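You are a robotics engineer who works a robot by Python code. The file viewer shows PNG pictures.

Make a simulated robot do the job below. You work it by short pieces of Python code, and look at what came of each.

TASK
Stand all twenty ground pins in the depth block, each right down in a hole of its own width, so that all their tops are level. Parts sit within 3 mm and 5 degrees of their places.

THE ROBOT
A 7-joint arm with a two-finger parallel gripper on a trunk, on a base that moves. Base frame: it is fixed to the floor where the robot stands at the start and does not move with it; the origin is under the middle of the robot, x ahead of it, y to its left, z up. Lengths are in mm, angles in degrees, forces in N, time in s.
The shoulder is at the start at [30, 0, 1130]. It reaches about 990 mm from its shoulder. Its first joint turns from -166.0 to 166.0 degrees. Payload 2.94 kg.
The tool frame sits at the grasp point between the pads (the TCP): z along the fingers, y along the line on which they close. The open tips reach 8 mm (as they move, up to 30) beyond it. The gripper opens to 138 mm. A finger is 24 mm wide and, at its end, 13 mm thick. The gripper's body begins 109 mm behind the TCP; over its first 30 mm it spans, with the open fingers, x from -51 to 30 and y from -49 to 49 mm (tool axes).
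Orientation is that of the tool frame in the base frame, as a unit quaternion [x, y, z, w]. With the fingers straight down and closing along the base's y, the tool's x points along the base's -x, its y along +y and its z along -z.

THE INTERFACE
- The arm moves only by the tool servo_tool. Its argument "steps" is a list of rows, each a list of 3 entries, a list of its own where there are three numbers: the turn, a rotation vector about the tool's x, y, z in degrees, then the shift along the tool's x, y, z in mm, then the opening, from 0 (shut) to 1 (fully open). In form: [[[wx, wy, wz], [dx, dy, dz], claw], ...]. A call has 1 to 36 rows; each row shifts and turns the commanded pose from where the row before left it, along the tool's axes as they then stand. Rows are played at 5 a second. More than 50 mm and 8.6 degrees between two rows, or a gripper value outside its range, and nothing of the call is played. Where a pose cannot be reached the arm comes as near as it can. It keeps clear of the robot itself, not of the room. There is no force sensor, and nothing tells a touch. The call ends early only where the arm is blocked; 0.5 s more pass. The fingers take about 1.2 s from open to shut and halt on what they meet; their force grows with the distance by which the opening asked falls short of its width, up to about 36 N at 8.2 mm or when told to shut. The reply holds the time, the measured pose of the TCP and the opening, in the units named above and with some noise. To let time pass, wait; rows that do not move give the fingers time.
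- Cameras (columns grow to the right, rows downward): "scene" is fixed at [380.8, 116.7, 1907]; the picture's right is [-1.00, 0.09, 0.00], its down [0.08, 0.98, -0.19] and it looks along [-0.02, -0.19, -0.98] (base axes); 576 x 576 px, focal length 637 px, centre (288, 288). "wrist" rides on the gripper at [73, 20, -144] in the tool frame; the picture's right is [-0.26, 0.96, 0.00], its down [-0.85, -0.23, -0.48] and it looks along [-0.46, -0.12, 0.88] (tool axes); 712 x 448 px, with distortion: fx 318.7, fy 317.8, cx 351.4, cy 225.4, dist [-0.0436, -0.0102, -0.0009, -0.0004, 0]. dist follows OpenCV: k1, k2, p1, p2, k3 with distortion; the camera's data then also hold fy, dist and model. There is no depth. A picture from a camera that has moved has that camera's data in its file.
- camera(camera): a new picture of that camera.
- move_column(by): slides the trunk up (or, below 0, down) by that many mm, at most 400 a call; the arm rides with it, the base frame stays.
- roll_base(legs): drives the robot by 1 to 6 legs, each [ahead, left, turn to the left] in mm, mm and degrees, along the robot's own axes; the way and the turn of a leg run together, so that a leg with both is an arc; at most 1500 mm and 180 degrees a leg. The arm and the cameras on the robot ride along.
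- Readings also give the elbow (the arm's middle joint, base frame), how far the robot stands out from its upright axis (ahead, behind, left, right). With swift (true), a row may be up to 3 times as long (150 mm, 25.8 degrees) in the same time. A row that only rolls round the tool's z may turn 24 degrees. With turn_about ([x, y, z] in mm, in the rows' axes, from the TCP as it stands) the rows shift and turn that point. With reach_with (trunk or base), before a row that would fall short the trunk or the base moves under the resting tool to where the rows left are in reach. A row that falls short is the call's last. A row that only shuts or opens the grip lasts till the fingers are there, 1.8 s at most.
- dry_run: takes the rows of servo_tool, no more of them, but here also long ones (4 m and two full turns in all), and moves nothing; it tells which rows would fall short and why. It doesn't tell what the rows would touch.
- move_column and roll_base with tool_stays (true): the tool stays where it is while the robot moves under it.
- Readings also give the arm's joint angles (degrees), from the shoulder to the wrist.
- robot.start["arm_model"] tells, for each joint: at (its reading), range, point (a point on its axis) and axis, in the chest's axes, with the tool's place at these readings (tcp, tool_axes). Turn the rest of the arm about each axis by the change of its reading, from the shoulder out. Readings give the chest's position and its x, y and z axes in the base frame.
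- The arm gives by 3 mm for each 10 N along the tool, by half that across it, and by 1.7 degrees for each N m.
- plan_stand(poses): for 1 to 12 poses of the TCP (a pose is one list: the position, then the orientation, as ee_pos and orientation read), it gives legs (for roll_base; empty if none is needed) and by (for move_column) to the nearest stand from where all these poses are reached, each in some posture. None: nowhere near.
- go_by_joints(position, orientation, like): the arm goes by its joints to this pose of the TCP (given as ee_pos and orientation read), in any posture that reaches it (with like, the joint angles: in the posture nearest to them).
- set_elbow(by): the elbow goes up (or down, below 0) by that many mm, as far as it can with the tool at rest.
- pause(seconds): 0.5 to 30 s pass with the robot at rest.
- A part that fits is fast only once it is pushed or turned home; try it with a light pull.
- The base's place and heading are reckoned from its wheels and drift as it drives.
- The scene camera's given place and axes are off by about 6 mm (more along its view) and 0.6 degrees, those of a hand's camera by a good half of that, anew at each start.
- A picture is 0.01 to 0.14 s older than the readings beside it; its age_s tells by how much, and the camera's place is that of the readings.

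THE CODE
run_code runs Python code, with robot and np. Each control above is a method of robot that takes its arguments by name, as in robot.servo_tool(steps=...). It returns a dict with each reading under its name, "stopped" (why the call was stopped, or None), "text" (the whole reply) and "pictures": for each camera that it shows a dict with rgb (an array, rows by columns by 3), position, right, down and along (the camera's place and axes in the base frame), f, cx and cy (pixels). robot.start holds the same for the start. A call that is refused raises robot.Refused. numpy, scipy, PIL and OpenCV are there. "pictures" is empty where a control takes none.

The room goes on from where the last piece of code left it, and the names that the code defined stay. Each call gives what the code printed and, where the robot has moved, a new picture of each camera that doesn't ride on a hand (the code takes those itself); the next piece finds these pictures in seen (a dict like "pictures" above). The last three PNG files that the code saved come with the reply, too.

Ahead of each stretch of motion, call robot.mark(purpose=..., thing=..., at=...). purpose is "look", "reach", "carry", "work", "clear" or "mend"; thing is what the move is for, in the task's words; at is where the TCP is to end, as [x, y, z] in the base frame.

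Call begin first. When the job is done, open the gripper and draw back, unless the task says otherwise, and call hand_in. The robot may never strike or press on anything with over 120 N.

Request:
begin()

```text
The code runs in /workdir/runs/start0.
time: 0.0
ee_pos: [304.3, -305.6, 1173.4]
orientation: [0.0, 1.0, 0.0, 0.001]
opening: 138.0
joint angles: [77.4, 5.2, 31.5, 97.7, -2.8, 77.8, -45.4]
elbow: [63.4, -56.5, 1485.5]
trunk travel left (down, up): [-350.0, 104.0]
robot x, y, heading: [-2.7, 1.8, 0.0]
stands out: [356.0, 283.0, 283.0, 399.0]
chest position: [-1.6, -0.0, 1129.4]
chest axes: [[1.0, 0.0, 0.0], [0.0, 1.0, 0.0], [0.0, 0.0, 1.0]]
at 0 s; pictures: scene
```

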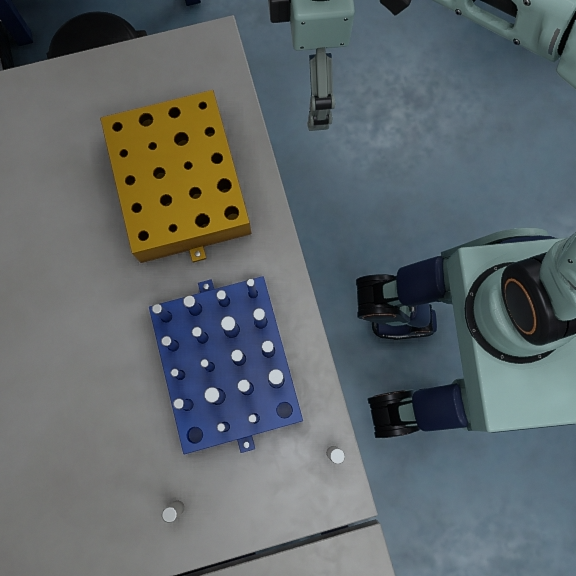

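```python
import json
from PIL import Image
import cv2
s=robot.start
for k,v in s.items():
    if k=='pictures':
        for c,p in v.items():
            print(c,{a:(b if a!='rgb' else b.shape) for a,b in p.items()})
    else: print(k,v)
img=s['pictures']['scene']['rgb']
Image.fromarray(img[70:290,80:280]).resize((1000,1100),Image.LANCZOS).save('a.png')
Image.fromarray(img[260:540,130:370]).resize((1080,1260),Image.LANCZOS).save('b.png')
r=robot.camera(camera='wrist')
print({a:(b if a!='rgb' else b.shape) for a,b in r['pictures']['wrist'].items()})
print(r['text'])
Image.fromarray(r['pictures']['wrist']['rgb']).save('c.png')
```

```text
stopped None
text time: 0.0
ee_pos: [304.3, -305.6, 1173.4]
orientation: [0.0, 1.0, 0.0, 0.001]
opening: 138.0
joint angles: [77.4, 5.2, 31.5, 97.7, -2.8, 77.8, -45.4]
elbow: [63.4, -56.5, 1485.5]
trunk travel left (down, up): [-350.0, 104.0]
robot x, y, heading: [-2.7, 1.8, 0.0]
stands out: [356.0, 283.0, 283.0, 399.0]
chest position: [-1.6, -0.0, 1129.4]
chest axes: [[1.0, 0.0, 0.0], [0.0, 1.0, 0.0], [0.0, 0.0, 1.0]]
time 0.0
ee_pos [304.3, -305.6, 1173.4]
orientation [0.0, 1.0, 0.0, 0.001]
opening 138.0
joint angles [77.4, 5.2, 31.5, 97.7, -2.8, 77.8, -45.4]
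elbow [63.4, -56.5, 1485.5]
trunk travel left (down, up) [-350.0, 104.0]
robot x, y, heading [-2.7, 1.8, 0.0]
stands out [356.0, 283.0, 283.0, 399.0]
chest position [-1.6, -0.0, 1129.4]
chest axes [[1.0, 0.0, 0.0], [0.0, 1.0, 0.0], [0.0, 0.0, 1.0]]
scene {'position': array([ 380.8,  116.7, 1907. ]), 'right': array([-0.9962,  0.0866,  0.    ]), 'down': array([ 0.0849,  0.9774, -0.1935]), 'along': array([-0.0168, -0.1928, -0.9811]), 'f': 636.8, 'cx': 288.0, 'cy': 288.0, 'age_s': 0.073, 'rgb': (576, 576, 3)}
wrist {'position': array([ 232.3, -287.5, 1317.1]), 'right': array([0.2625, 0.9649, 0.001 ]), 'down': array([ 0.8487, -0.2315,  0.4755]), 'along': array([ 0.459 , -0.1239, -0.8798]), 'f': 318.7, 'cx': 351.4, 'cy': 225.4, 'fy': 317.8, 'dist': array([-0.0436, -0.0102, -0.0009, -0.0004,  0.    ]), 'model': 'radial', 'age_s': 0.027, 'rgb': (448, 712, 3)}
arm_model {'at': [77.38, 5.24, 31.53, 97.75, -2.8, 77.79, -45.35], 'range': [[-164.0, 164.0], [-84.0, 118.0], [-147.0, 147.0], [2.0, 147.0], [-164.0, 164.0], [-115.0, 115.0], [-172.0, 172.0]], 'point': [[30.0, 0.0, -140.0], [30.0, 0.0, 0.0], [32.2, -9.6, 107.5], [61.0, -56.5, 355.8], [141.8, -140.7, 365.6], [305.2, -306.2, 315.3], [305.2, -306.3, 245.3]], 'axis': [[0.0, 0.0, -1.0], [0.9759, 0.2184, 0.0], [0.0199, -0.0891, 0.9958], [0.718, 0.6944, 0.0477], [0.6867, -0.6955, -0.2113], [0.7116, 0.7026, 0.0], [0.0001, -0.0001, -1.0]], 'slides': [False, False, False, False, False, False, False], 'tcp': [305.2, -306.3, 43.3], 'tool_axes': [[-1.0, 0.0002, -0.0001], [0.0002, 1.0, -0.0001], [0.0001, -0.0001, -1.0]]}
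{'position': array([ 232.3, -287.5, 1317.1]), 'right': array([0.2625, 0.9649, 0.001 ]), 'down': array([ 0.8487, -0.2315,  0.4755]), 'along': array([ 0.459 , -0.1239, -0.8798]), 'f': 318.7, 'cx': 351.4, 'cy': 225.4, 'fy': 317.8, 'dist': array([-0.0436, -0.0102, -0.0009, -0.0004,  0.    ]), 'model': 'radial', 'age_s': 0.027, 'rgb': (448, 712, 3)}
taken
at 0 s; pictures: a.png, b.png, c.png
```

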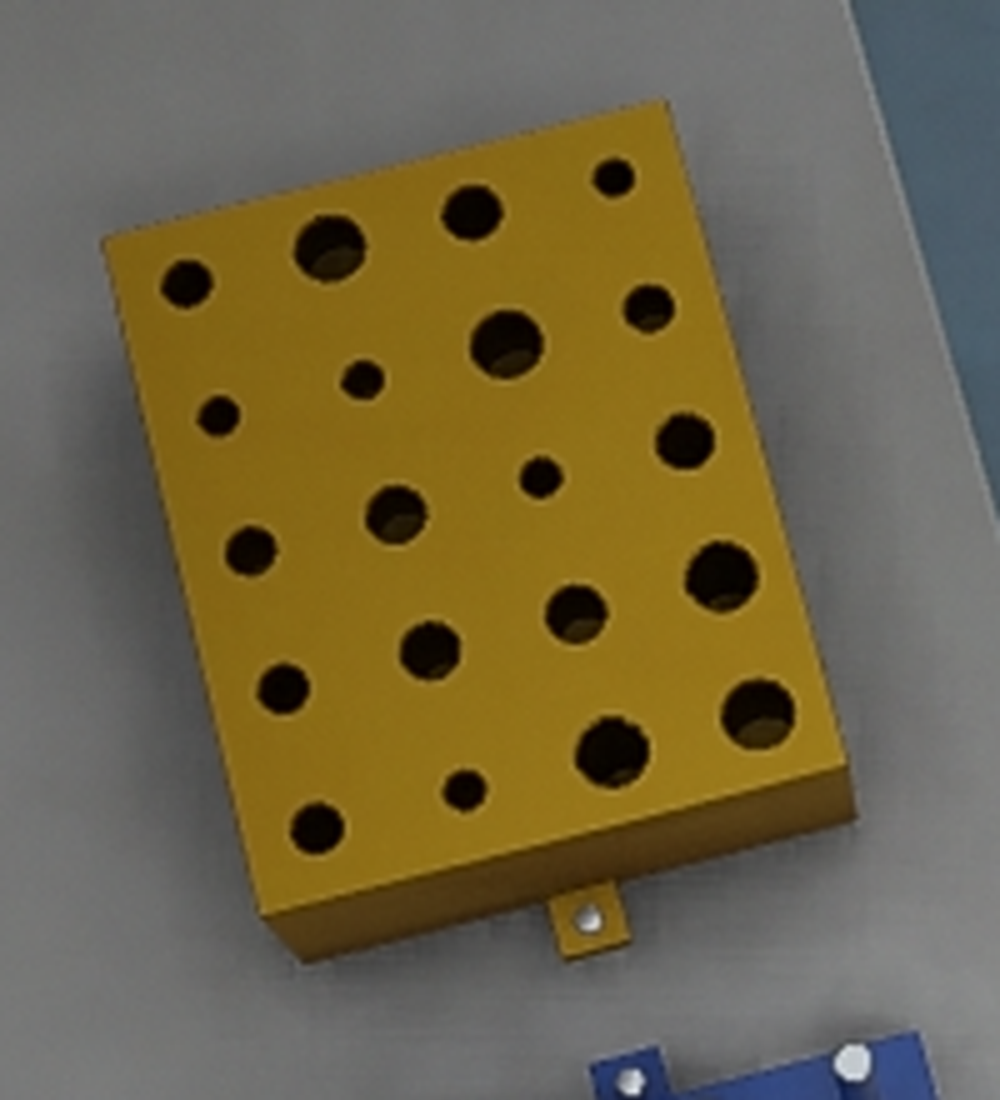

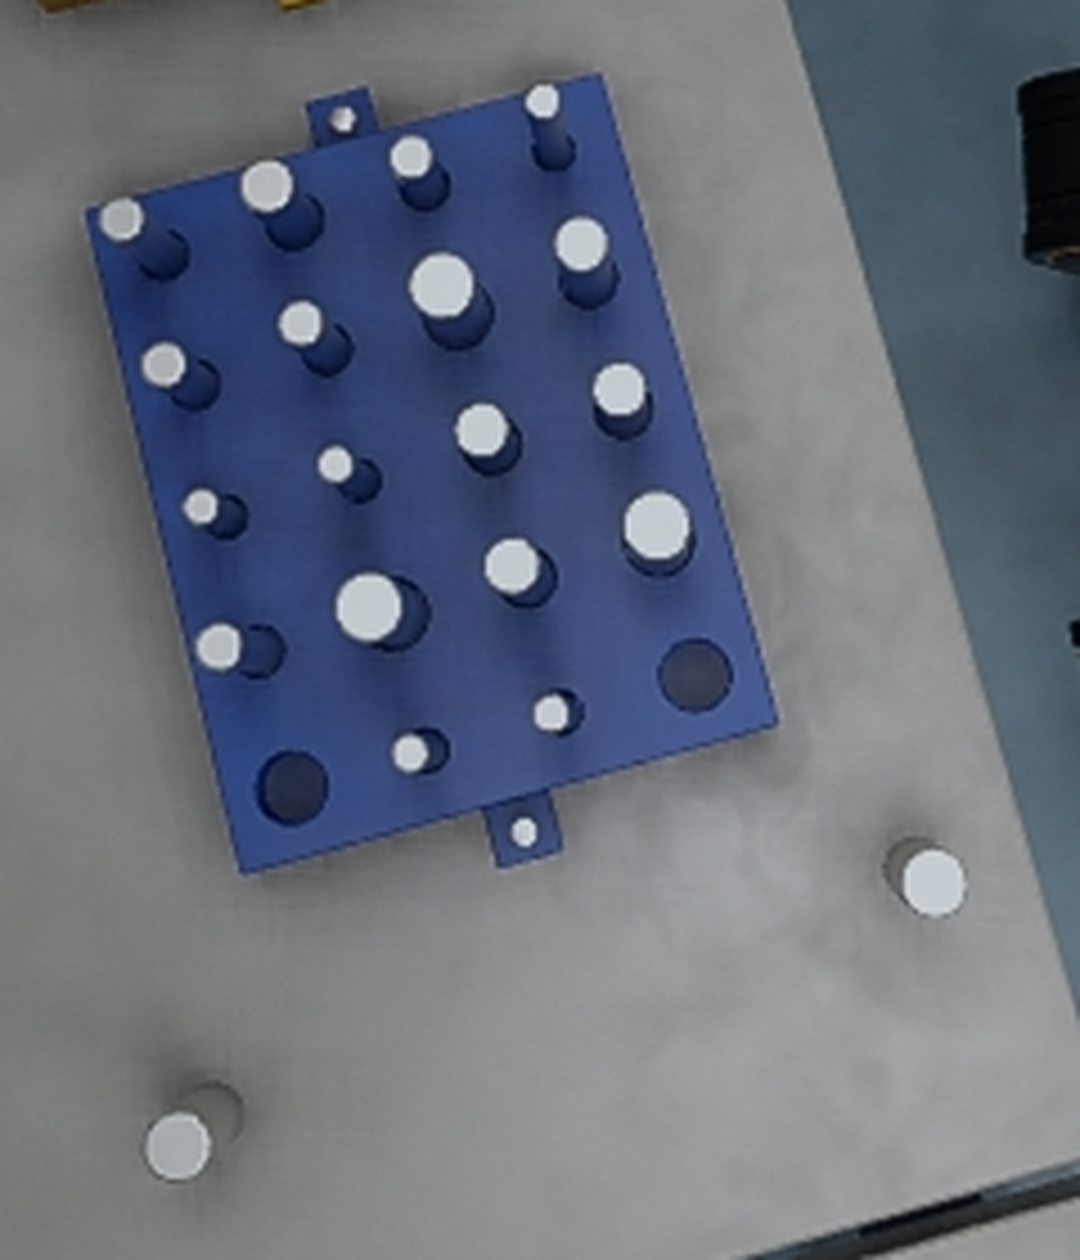

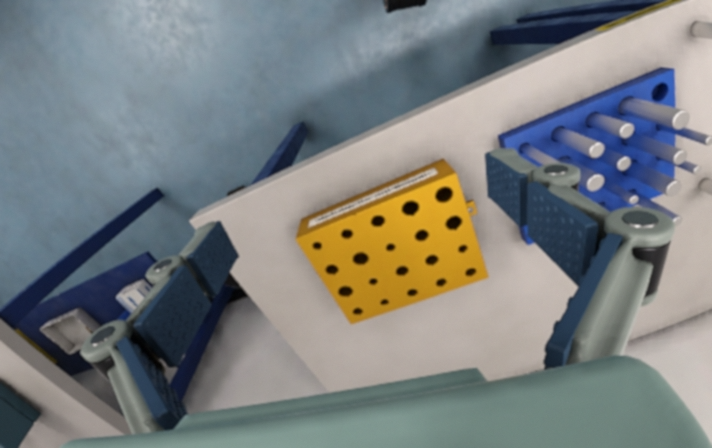

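```python
w0=r['pictures']['wrist']
w=w0['rgb']
Image.fromarray(w[140:340,280:510][::-1,::-1]).resize((1380,1200),Image.LANCZOS).save('a.png')
Image.fromarray(w[0:260,480:712][::-1,::-1]).resize((1160,1300),Image.LANCZOS).save('b.png')
```

```text
at 0 s; pictures: a.png, b.png
```

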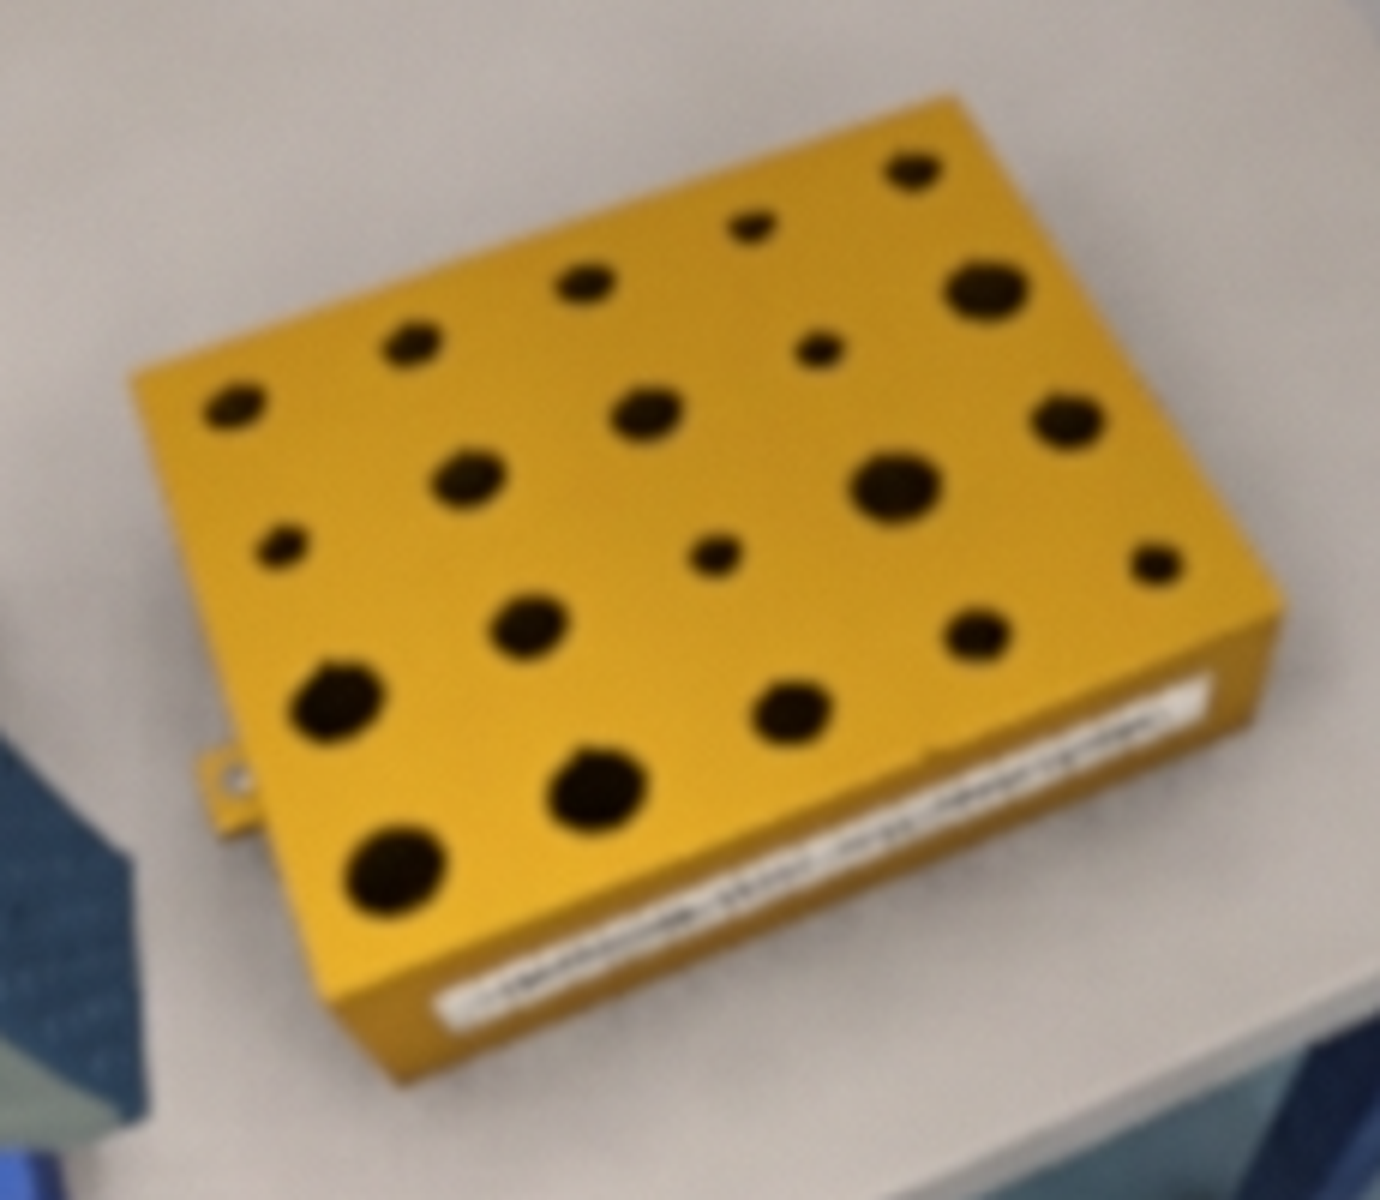

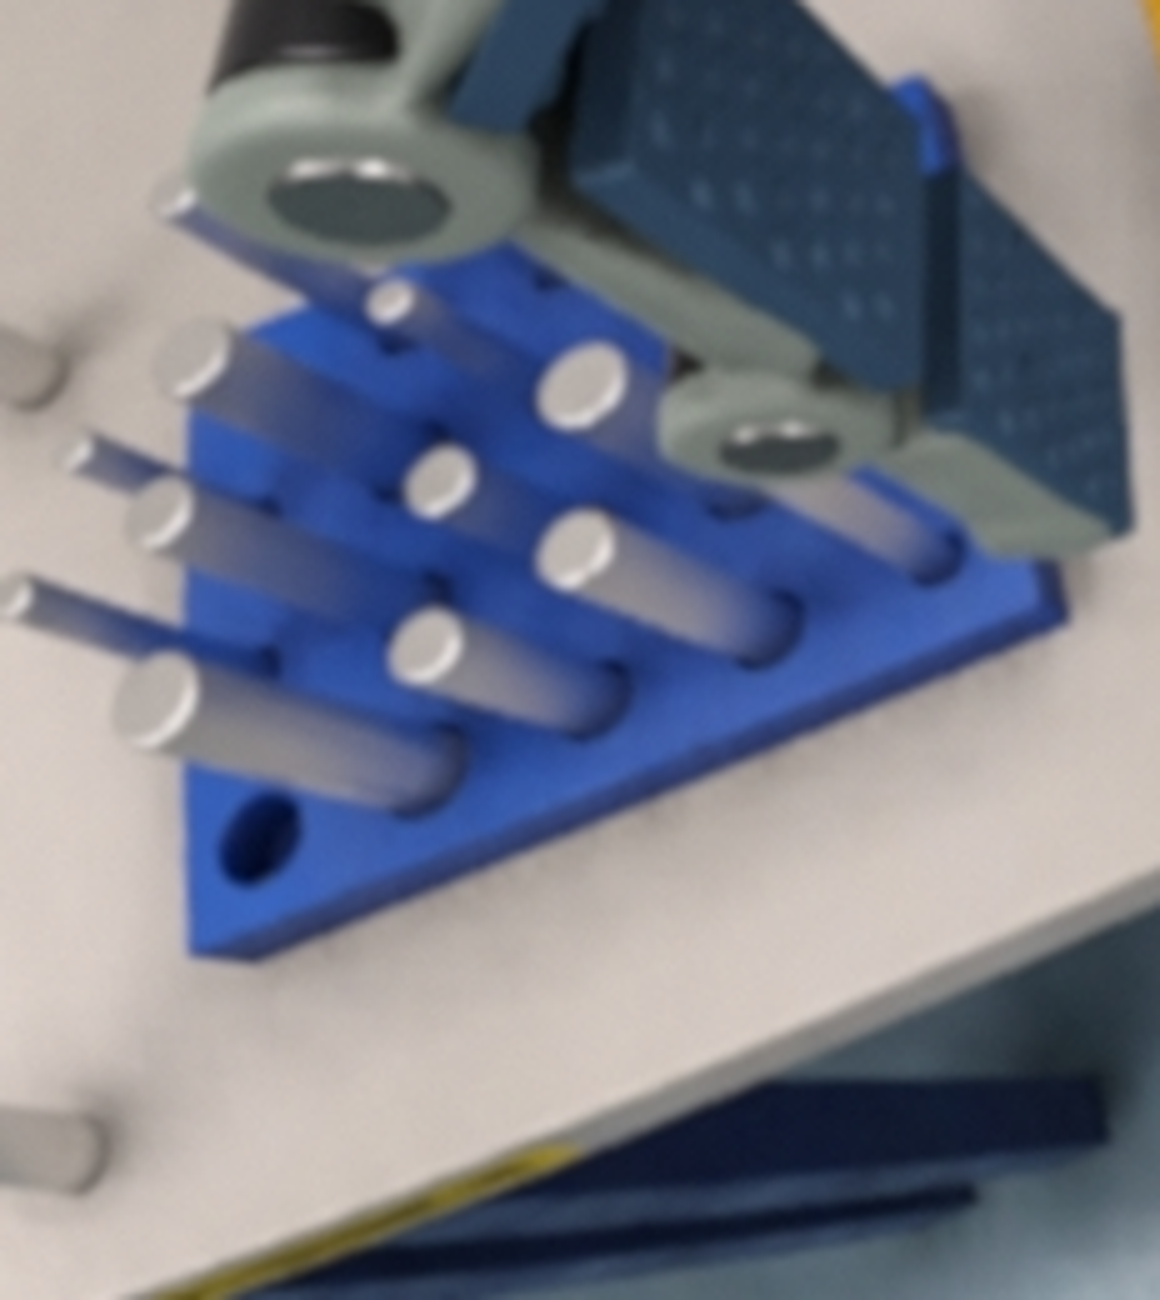

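```python
from scipy.spatial.transform import Rotation as Rot
from scipy import ndimage as ndi, optimize as opt
def cam_of(p): return {k:v for k,v in p.items() if k!='rgb'}
def CR(c): 
    R=np.array([c['right'],c['down'],c['along']],float)
    u,_,vt=np.linalg.svd(R); return u@vt
def proj(c,P):
    P=np.asarray(P,float); q=(P-c['position'])@CR(c).T
    x=q[...,0]/q[...,2]; y=q[...,1]/q[...,2]
    if 'dist' in c:
        k1,k2,p1,p2,k3=c['dist']; r2=x*x+y*y; d=1+k1*r2+k2*r2*r2+k3*r2**3
        x,y=x*d+2*p1*x*y+p2*(r2+2*x*x), y*d+p1*(r2+2*y*y)+2*p2*x*y
    return np.stack([c['f']*x+c['cx'],c.get('fy',c['f'])*y+c['cy']],-1)
def ray(c,uv):
    uv=np.asarray(uv,float)
    xd=(uv[...,0]-c['cx'])/c['f']; yd=(uv[...,1]-c['cy'])/c.get('fy',c['f'])
    x,y=xd.copy(),yd.copy()
    if 'dist' in c:
        k1,k2,p1,p2,k3=c['dist']
        for _ in range(30):
            r2=x*x+y*y; d=1+k1*r2+k2*r2*r2+k3*r2**3
            x=(xd-2*p1*x*y-p2*(r2+2*x*x))/d; y=(yd-p1*(r2+2*y*y)-2*p2*x*y)/d
    d=np.stack([x,y,np.ones_like(x)],-1)@CR(c)
    return d/np.linalg.norm(d,axis=-1,keepdims=True)
def onz(c,uv,z):
    d=ray(c,uv); t=(z-c['position'][2])/d[...,2]
    return c['position']+d*t[...,None]
def tri(cs,uvs):
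    A=np.zeros((3,3));b=np.zeros(3)
    for c,uv in zip(cs,uvs):
        d=ray(c,uv);M=np.eye(3)-np.outer(d,d);A+=M;b+=M@c['position']
    P=np.linalg.solve(A,b)
    return P,[np.round(proj(c,P)-uv,1) for c,uv in zip(cs,uvs)]
def avg(cam,n=12):
    ims=[]
    for i in range(n):
        r=robot.camera(camera=cam); ims.append(r['pictures'][cam]['rgb'].astype(np.float32))
    return np.mean(ims,0),cam_of(r['pictures'][cam]),r,ims
S0,cS,r,ims=avg('scene',16)
print(np.std(np.array(ims),0).mean(), r['text'])
W0,cW0,r,ims=avg('wrist',8)
print(np.std(np.array(ims),0).mean(), r['text'])
def show(im,box,sc,name,gamma=1,gain=1,flip=False,interp=Image.BICUBIC):
    x0,y0,x1,y1=box
    a=np.clip(gain*(np.clip(im[y0:y1,x0:x1],0,255)/255.)**gamma,0,1)*255
    if flip: a=a[::-1,::-1]
    Image.fromarray(a.astype(np.uint8)).resize((int((x1-x0)*sc),int((y1-y0)*sc)),interp).save(name)
show(S0,(95,85,260,270),7,'a.png',gamma=0.5)
def blobs(mask,w=None,amin=5,amax=1e9):
    l,n=ndi.label(mask); out=[]
    for i in range(1,n+1):
        ys,xs=np.nonzero(l==i)
        if amin<=len(xs)<=amax: out.append((xs.mean(),ys.mean(),len(xs)))
    return np.array(out)
m=np.zeros(S0.shape[:2],bool); m[95:245,105:245]=True
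bs=blobs(m&(S0[...,0]<80)&(S0[...,2]<30),amin=20,amax=300); print(bs.round(1))
m=np.zeros(W0.shape[:2],bool); m[180:320,305:485]=True
bw=blobs(m&(W0[...,0]<110)&(W0[...,2]<40),amin=10,amax=300); print(bw.round(1))
```

```text
0.7274485 taken
6.724399 taken
[[202.3 105.1  47. ]
 [173.9 112.1 102. ]
 [145.6 119.2 150. ]
 [116.8 126.3  78. ]
 [209.4 131.2  76. ]
 [180.8 138.3 157. ]
 [152.2 145.6  54. ]
 [123.4 152.7  53. ]
 [216.5 157.9 105. ]
 [187.7 165.2  54. ]
 [158.7 172.6 112. ]
 [129.7 179.8  81. ]
 [223.8 185.  153. ]
 [194.6 192.3 112. ]
 [165.6 199.8 113. ]
 [136.3 207.4  81. ]
 [231.2 212.5 162. ]
 [202.  220.1 159. ]
 [172.4 227.5  53. ]
 [143.  235.4  85. ]]
[[443.6 194.2 184. ]
 [409.9 207.7 170. ]
 [377.5 220.5 102. ]
 [453.2 222.3 149. ]
 [346.6 233.5  69. ]
 [421.3 234.9  95. ]
 [316.6 245.2  44. ]
 [390.3 246.7  39. ]
 [462.3 248.4  37. ]
 [360.1 258.1 136. ]
 [431.3 259.6  84. ]
 [331.3 269.1  86. ]
 [401.5 270.4  80. ]
 [470.  271.7  52. ]
 [372.9 281.1  32. ]
 [440.7 282.   49. ]
 [345.  290.8 107. ]
 [411.8 292.2  50. ]
 [384.  301.4  29. ]
 [357.1 310.8  43. ]]
at 0 s; pictures: a.png
```

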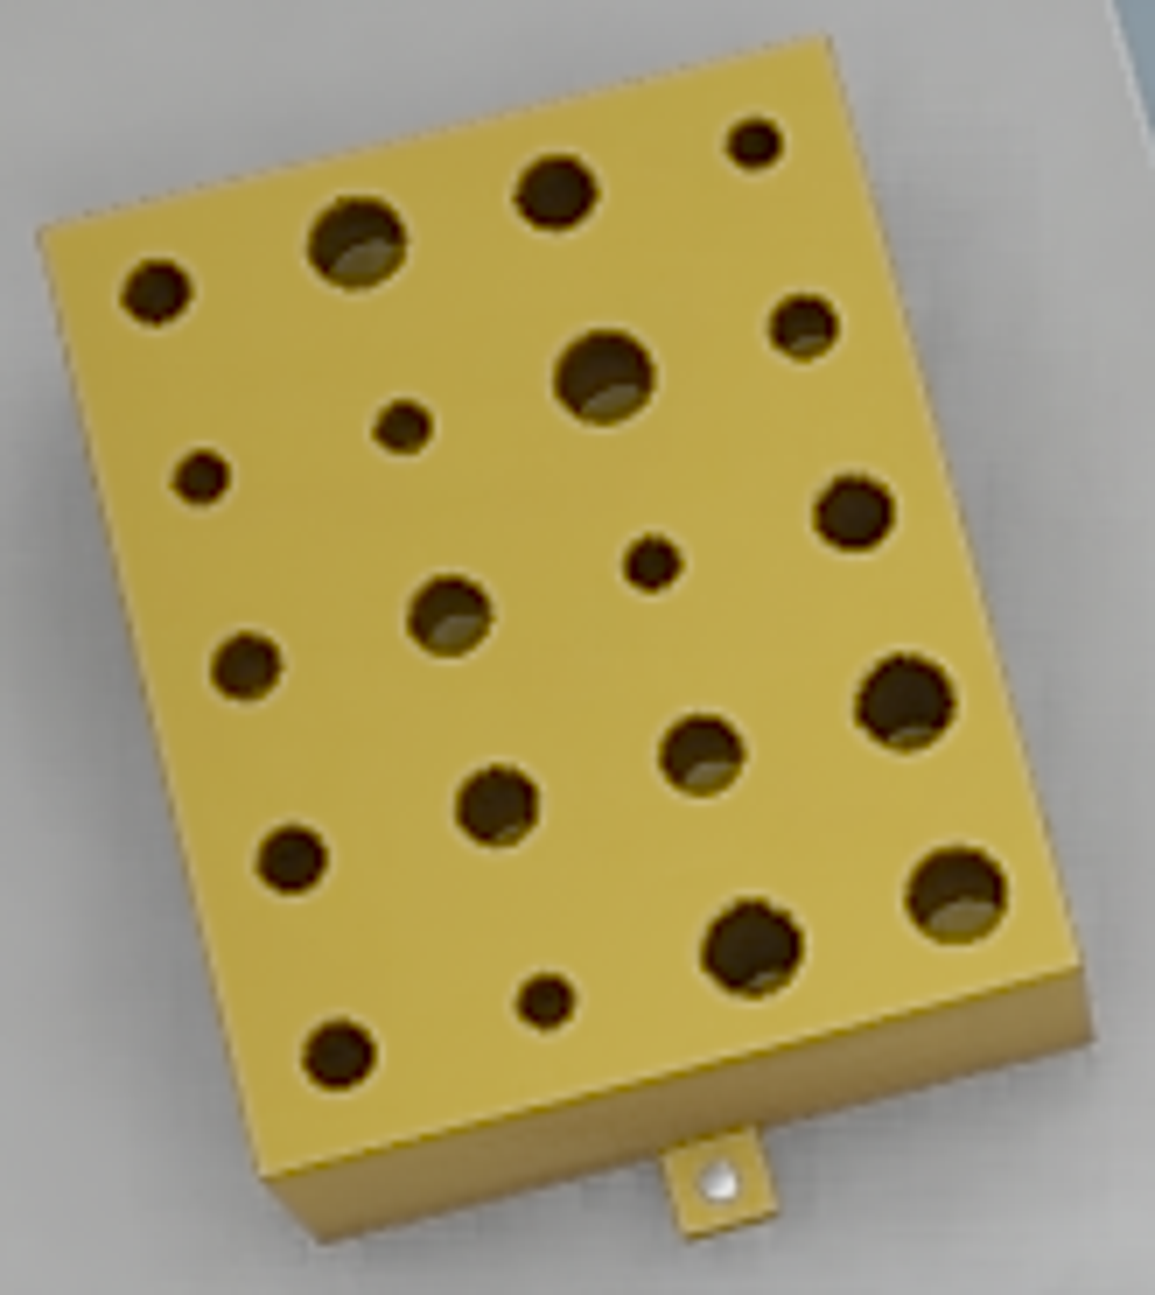

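```python
print([round(float(i.mean()),1) for i in ims])
HS=bs[:,:2].reshape(5,4,2)
src=np.float32([HS[0,0],HS[0,3],HS[4,0],HS[4,3]]); dst=np.float32([[316.6,245.2],[357.1,310.8],[443.6,194.2],[470,271.7]])
Hm=cv2.getPerspectiveTransform(src,dst)
pr=cv2.perspectiveTransform(np.float32(HS.reshape(1,-1,2)),Hm)[0]
HW=np.array([bw[np.argmin(np.linalg.norm(bw[:,:2]-p,axis=1)),:2] for p in pr]).reshape(5,4,2)
for i in range(5):
    for j in range(4):
        P,e=tri([cS,cW0],[HS[i,j],HW[i,j]]); print(i,j,P.round(1),e)
show(W0,(480,0,712,260),5,'b.png',flip=True)
show(W0,(280,140,510,340),6,'a.png',flip=True,gamma=0.6)
show(S0,(135,265,355,535),5,'c.png',gamma=0.7)
```

```text
[116.0, 118.3, 129.6, 118.6, 128.7, 121.9, 133.5, 114.0]
0 0 [ 481.7 -415.7  883.4] [array([1.2, 2.2]), array([-1.7,  1.9])]
0 1 [ 531.4 -405.9  885.4] [array([1.1, 2.1]), array([-1.6,  1.7])]
0 2 [ 580.3 -395.9  888. ] [array([1.1, 2. ]), array([-1.5,  1.6])]
0 3 [ 630.  -387.   888.6] [array([1. , 1.9]), array([-1.3,  1.4])]
1 0 [ 471.1 -362.9  889. ] [array([1.8, 2.4]), array([-1.9,  2.6])]
1 1 [ 520.6 -353.8  889.9] [array([1.6, 2.4]), array([-1.8,  2.3])]
1 2 [ 569.7 -344.1  892.1] [array([1.4, 2.2]), array([-1.6,  2. ])]
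1 3 [ 619.1 -335.8  891.8] [array([1.4, 2.2]), array([-1.6,  1.9])]
2 0 [ 460.7 -311.6  892.6] [array([2.4, 2.6]), array([-2.1,  3.3])]
2 1 [ 510.3 -302.4  893.8] [array([2.2, 2.6]), array([-2. ,  2.9])]
2 2 [ 560.1 -293.7  893.8] [array([1.9, 2.4]), array([-1.8,  2.5])]
2 3 [ 609.3 -285.1  894.7] [array([1.7, 2.3]), array([-1.6,  2.1])]
3 0 [ 450.6 -260.7  897.5] [array([2.9, 2.5]), array([-2.1,  3.8])]
3 1 [ 500.4 -252.   897.4] [array([2.6, 2.6]), array([-2. ,  3.4])]
3 2 [ 549.6 -243.5  897.4] [array([2.3, 2.4]), array([-1.8,  2.8])]
3 3 [ 599.  -234.7  897.3] [array([2.1, 2.4]), array([-1.7,  2.5])]
4 0 [ 440.7 -210.8  901.5] [array([3.3, 2.4]), array([-2.1,  4.2])]
4 1 [ 490.3 -202.4  899.9] [array([2.9, 2.4]), array([-2. ,  3.6])]
4 2 [ 539.7 -193.8  900.4] [array([2.7, 2.4]), array([-1.9,  3.2])]
4 3 [ 589.3 -185.3  899.2] [array([2.3, 2.3]), array([-1.7,  2.7])]
at 0 s; pictures: b.png, a.png, c.png
```

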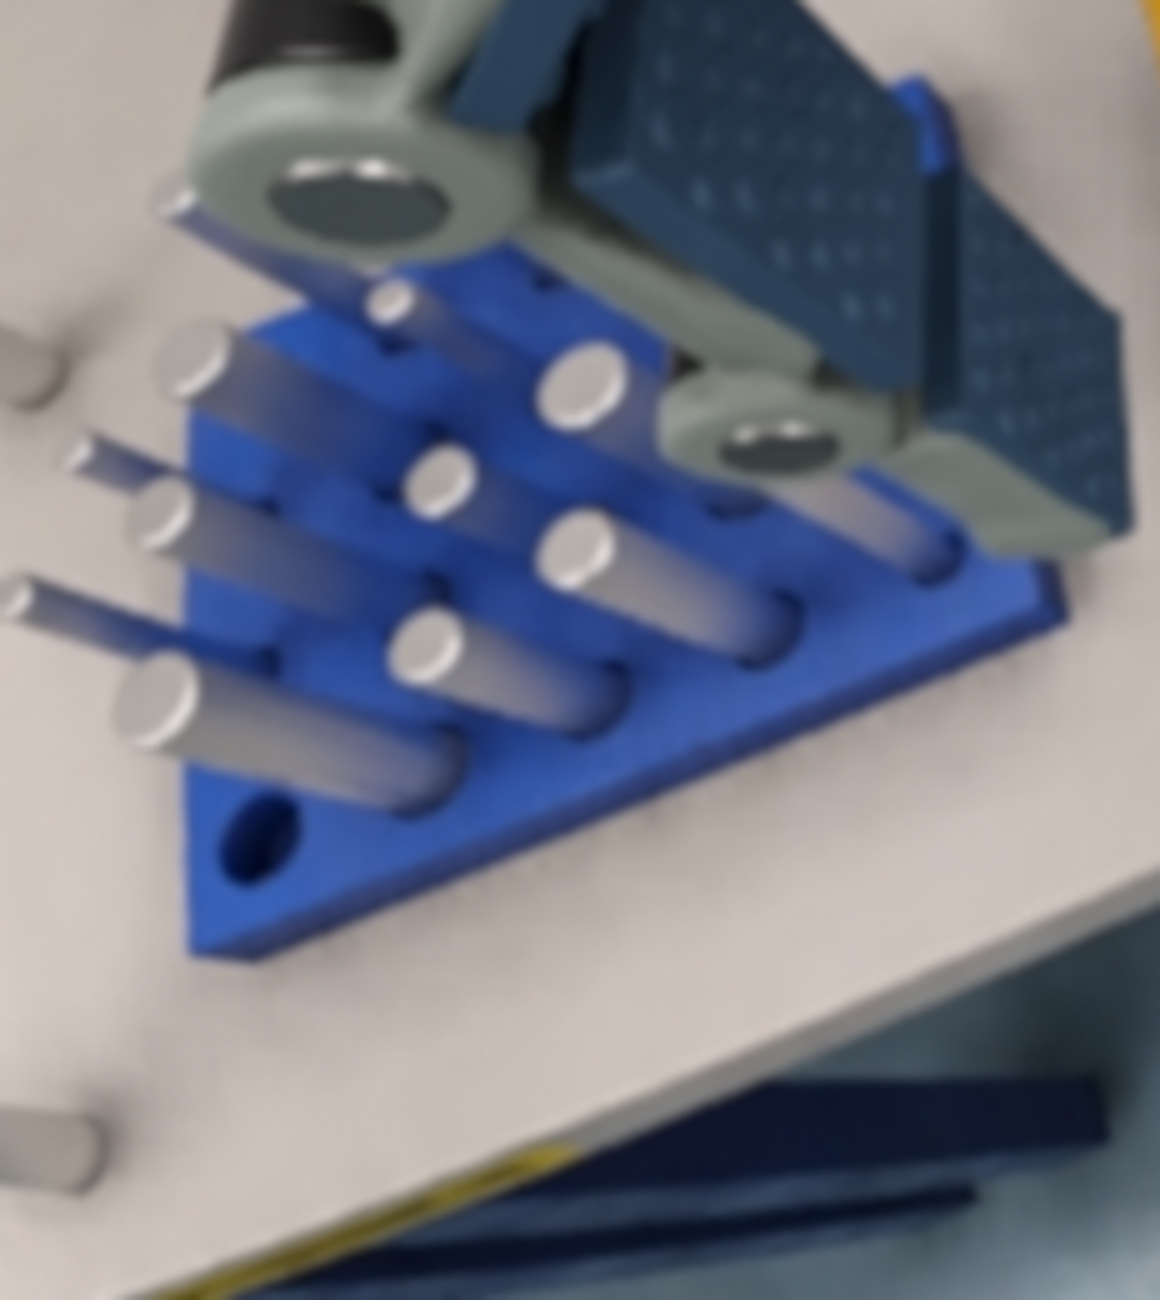

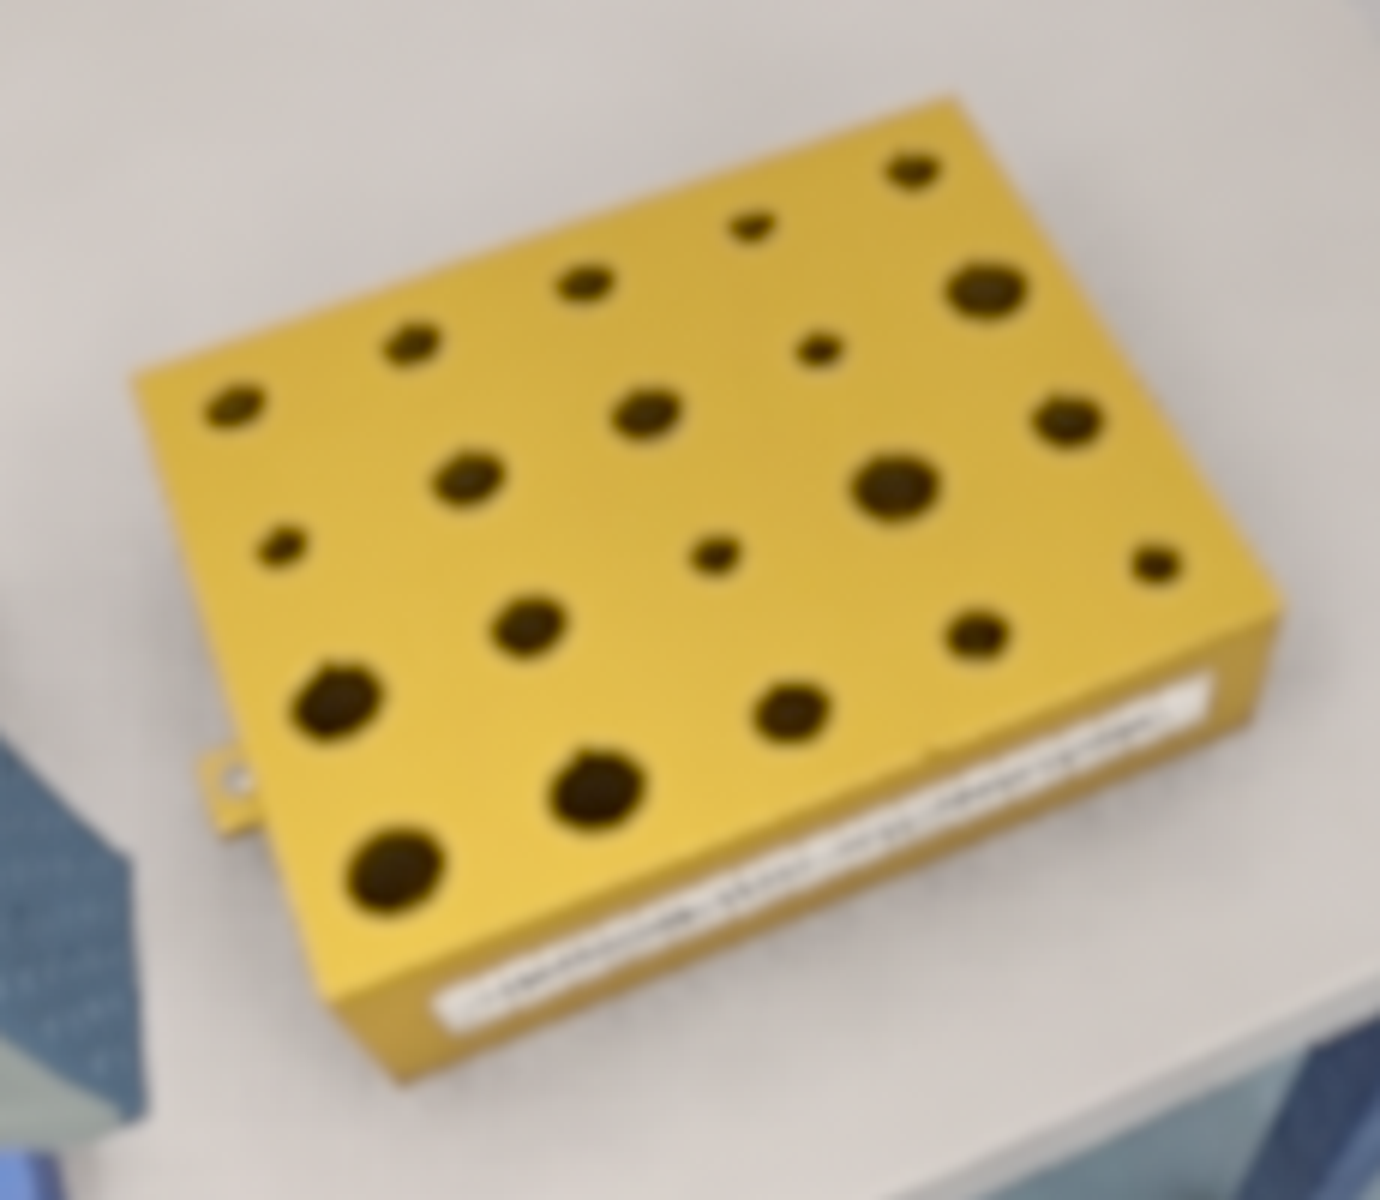

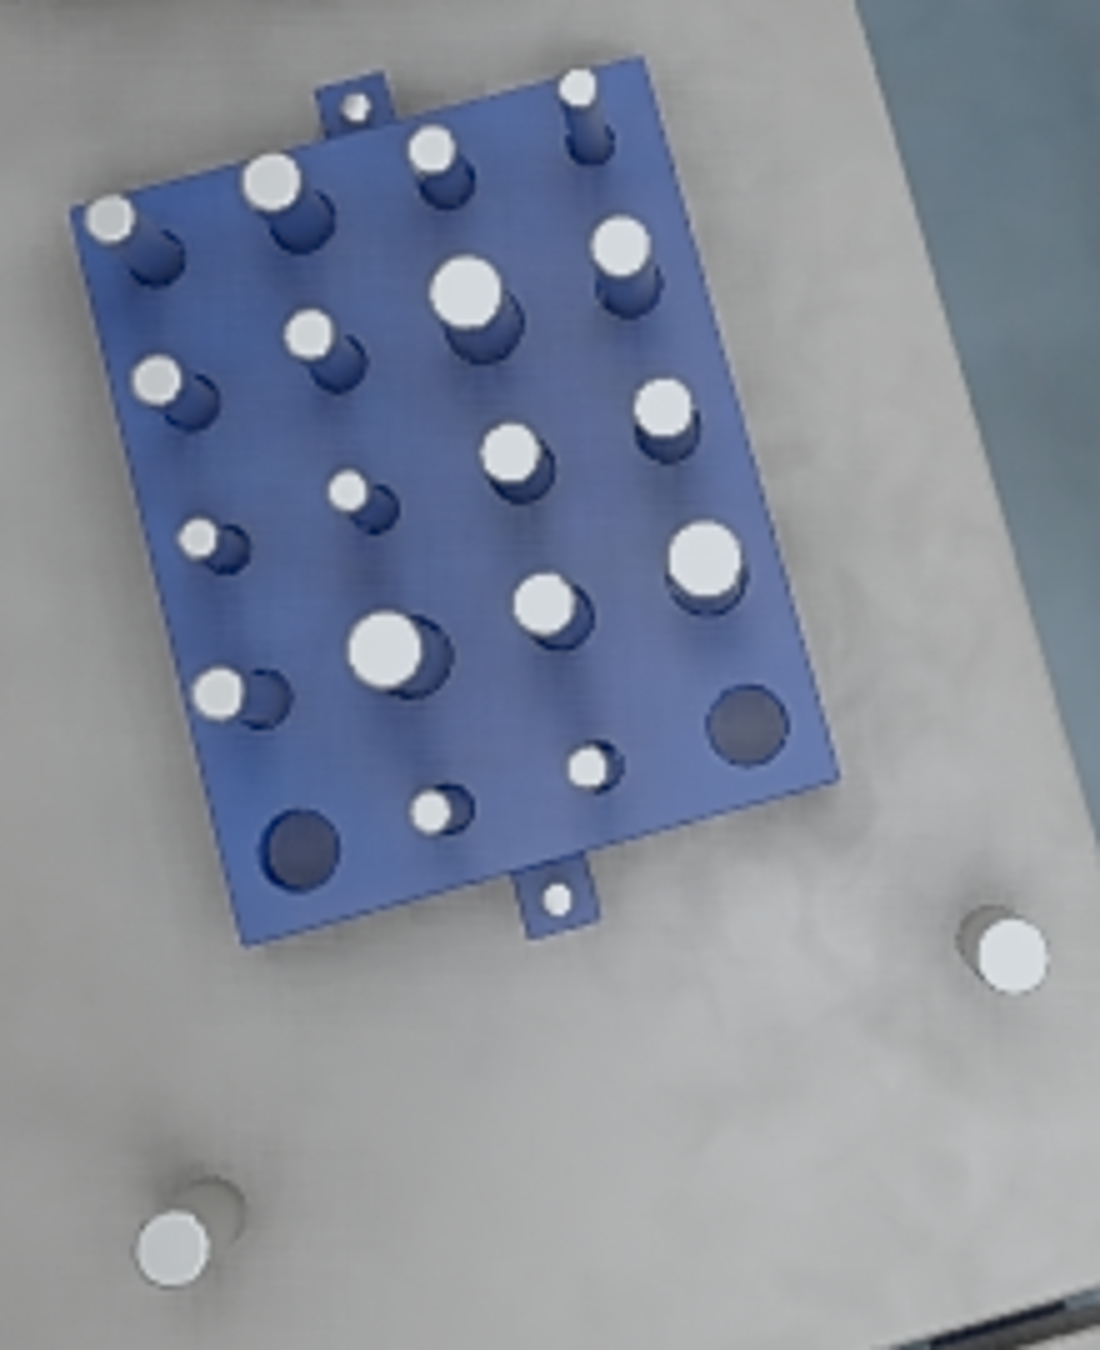

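```python
print(w0['position'],cW0['position'])
for i in range(3):
    r=robot.camera(camera='wrist'); print({k:v for k,v in r.items() if k!='pictures'}, r['pictures']['wrist']['position'],r['pictures']['wrist']['right'])
m=np.zeros(S0.shape[:2],bool); m[270:530,145:350]=True
pt=blobs(m&(S0.min(2)>172),amin=25,amax=300); print(pt.round(1))
for nm,uv,z in [('edge',(235,17),835),('edge',(377,518),835),('wheel',(358,297),100),('wheel',(370,415),100),('body',(443,255),500),('body',(470,430),500),('loose',(336.7,455.5),920),('loose',(169.3,514),920),('tray',(263,276),850),('tray',(184,453),850)]:
    print(nm,onz(cS,np.array(uv,float),z).round())
# tray corners and loose pin foot
print(tri([cS,cW0],[(135+643/5-.5,265+57/5-.5),(712-1030/5-.5,260-555/5-.5)]))
print(tri([cS,cW0],[(135+840/5-.5,265+778/5-.5),(712-190/5-.5,260-953/5-.5)]))
print(tri([cS,cW0],[(135+748/5-.5,265+725/5-.5),(712-260/5-.5,260-838/5-.5)]))
print(tri([cS,cW0],[(135+704/5-.5,265+558/5-.5),(712-155/5-.5,260-700/5-.5)]))
print(tri([cS,cW0],[(135+662/5-.5,265+407/5-.5),(712-425/5-.5,260-645/5-.5)]))
print(tri([cS,cW0],[(135+620/5-.5,265+245/5-.5),(712-577/5-.5,260-548/5-.5)]))
print('block foot',tri([cS,cW0],[(95+1095/7-.5,85+1040/7-.5),(510-403/6-.5,340-1087/6-.5)]))
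print('block corner',tri([cS,cW0],[(95+1080/7-.5,85+965/7-.5),(510-328/6-.5,340-1003/6-.5)]))
def qyaw(a): return (Rot.from_euler('z',a,degrees=True)*Rot.from_quat([0,1,0,0])).as_quat()
print(robot.plan_stand(poses=[list(p)+list(qyaw(-34)) for p in [(630,-387,940),(630,-387,1050),(570,260,930),(570,260,1050),(345,175,930),(400,-100,930)]]))
show(S0,(250,0,420,150),7,'a.png')
show(W0,(0,0,712,448),2,'b.png')
```

```text
[ 232.3 -287.5 1317.1] [ 232.3 -287.5 1317.1]
{'stopped': None, 'text': 'taken', 'taken': ''} [ 232.3 -287.5 1317.1] [0.2625 0.9649 0.001 ]
{'stopped': None, 'text': 'taken', 'taken': ''} [ 232.3 -287.5 1317.1] [0.2625 0.9649 0.001 ]
{'stopped': None, 'text': 'taken', 'taken': ''} [ 232.3 -287.5 1317.1] [0.2625 0.9649 0.001 ]
[[250.2 282.   38. ]
 [220.7 294.5  56. ]
 [188.8 300.7  85. ]
 [258.6 313.8  91. ]
 [227.9 323.  141. ]
 [196.5 331.4  58. ]
 [166.1 340.6  40. ]
 [267.2 346.1  94. ]
 [236.6 355.2  92. ]
 [204.1 362.8  37. ]
 [174.4 372.2  32. ]
 [275.4 376.4 157. ]
 [243.2 385.1  99. ]
 [211.5 394.4 152. ]
 [178.2 403.2  66. ]
 [252.  418.2  41. ]
 [220.6 426.9  38. ]
 [337.1 455.6 155. ]]
edge [ 417. -618.  835.]
edge [253. 292. 835.]
wheel [ 151. -195.  100.]
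wheel [154. 140. 100.]
body [  -1. -205.  500.]
body [ -7. 185. 500.]
loose [313. 185. 920.]
loose [568. 246. 920.]
tray [ 403. -115.  850.]
tray [553. 164. 850.]
(array([ 401.25728152, -108.78683873,  877.37731958]), [array([0.8, 0.4]), array([-0.4,  1. ])])
(array([352.72228987, 130.57320679, 873.02220531]), [array([3.8, 0.8]), array([-1.6,  4.7])])
(array([380.32489203, 111.86315319, 872.82883363]), [array([3.9, 1. ]), array([-1.8,  4.8])])
(array([389.14844928,  63.30918183, 962.30623679]), [array([3.9, 1.2]), array([-2.2,  5.1])])
(array([398.15623263,  15.56674246, 936.71181966]), [array([4. , 1.4]), array([-2.2,  5.2])])
(array([406.78921529, -32.67266104, 951.93287384]), [array([3.9, 1.6]), array([-2.3,  5.2])])
block foot (array([ 412.39730955, -192.10789029,  836.72663707]), [array([3.6, 2.1]), array([-1.8,  4.5])])
block corner (array([ 412.59596347, -191.49185396,  901.96746612]), [array([3.6, 2.2]), array([-2. ,  4.8])])
{'stopped': None, 'text': 'legs: [[75.0, -75.0, 0.0]]\nby: 100.0', 'legs': [[75.0, -75.0, 0.0]], 'by': 100.0, 'pictures': {}}
at 0 s; pictures: scene, a.png, b.png
```

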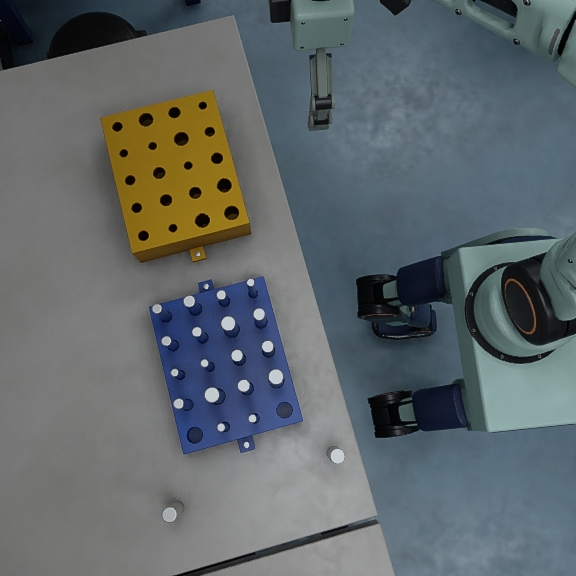

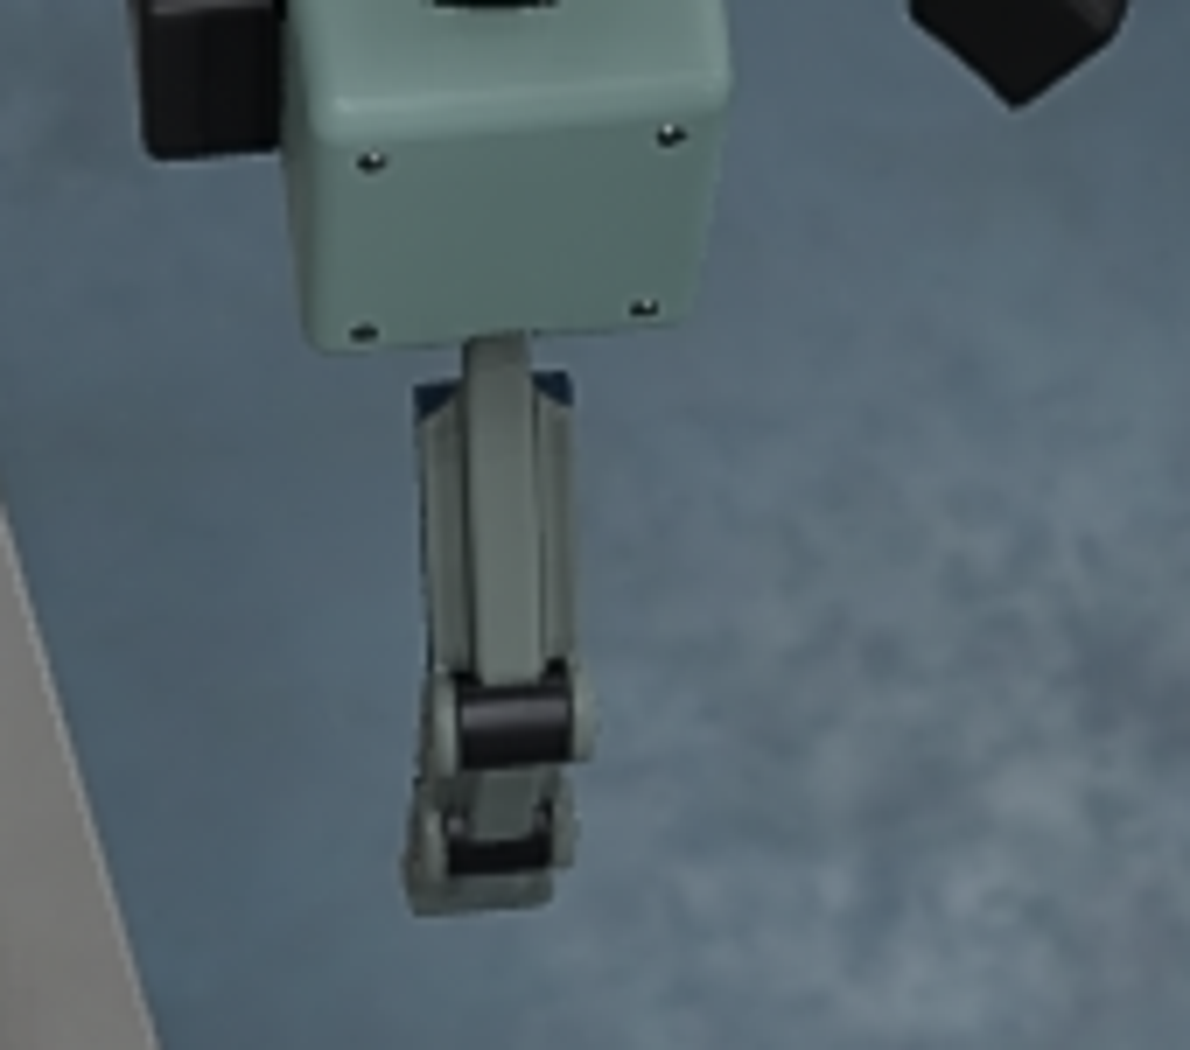

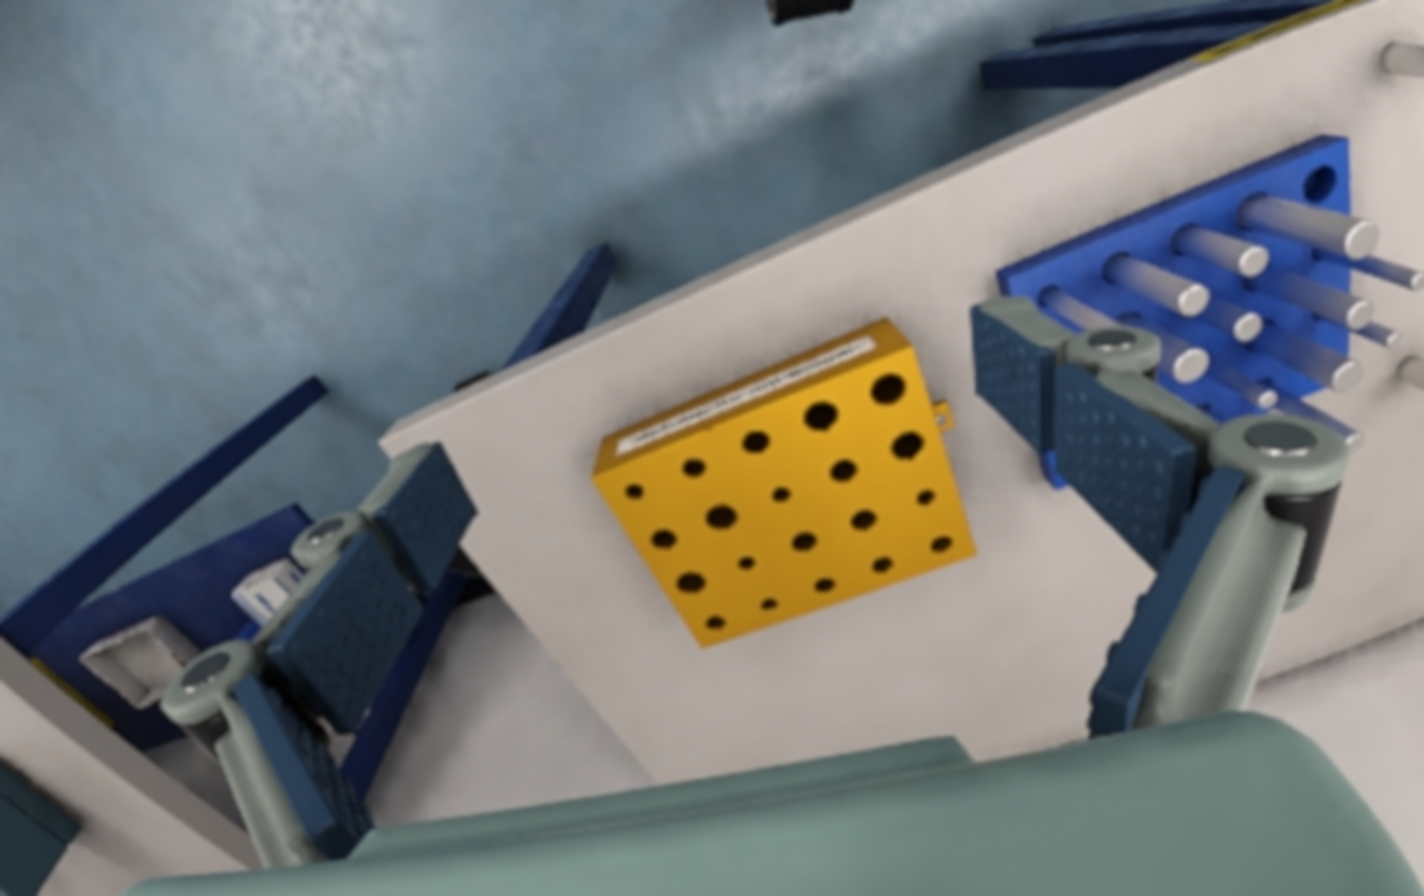

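```python
print('leg',onz(cW0,np.array([493.,36]),0).round(),onz(cW0,np.array([305.,124]),0).round())
robot.mark(purpose='reach',thing='ground pins and depth block',at=[369,-386,1173])
r=robot.roll_base(legs=[[65,-80,0]])
print(r['text'])
W1,cW1,_,_=avg('wrist',8)
print(cW1)
show(W1,(0,0,712,448),2,'b.png')
d=robot.dry_run(steps=[[[0,0,8],[40,0,0],0.3]]*3); print(d)
```

```text
leg [299. 229.   0.] [ 422. -531.    0.]
time: 1.6
ee_pos: [370.3, -384.1, 1173.8]
orientation: [-0.001, 1.0, 0.0, 0.001]
opening: 138.0
joint angles: [77.4, 5.2, 31.5, 97.7, -2.8, 77.8, -45.4]
elbow: [125.6, -135.4, 1486.0]
trunk travel left (down, up): [-350.0, 104.0]
robot x, y, heading: [65.5, -83.0, -0.1]
stands out: [356.0, 283.0, 283.0, 399.0]
chest position: [63.7, -78.6, 1129.9]
chest axes: [[1.0, 0.0016, -0.0001], [-0.0016, 1.0, 0.0001], [0.0001, -0.0001, 1.0]]
{'position': array([ 297.1, -366.8, 1316.6]), 'right': array([2.597e-01, 9.657e-01, 6.000e-04]), 'down': array([ 0.8496, -0.2288,  0.4753]), 'along': array([ 0.4591, -0.1229, -0.8799]), 'f': 318.7, 'cx': 351.4, 'cy': 225.4, 'fy': 317.8, 'dist': array([-0.0436, -0.0102, -0.0009, -0.0004,  0.    ]), 'model': 'radial', 'age_s': 0.026}
{'stopped': None, 'text': 'every row is in reach', 'every row is in reach': '', 'pictures': {}}
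at 2 s; pictures: scene, b.png
```

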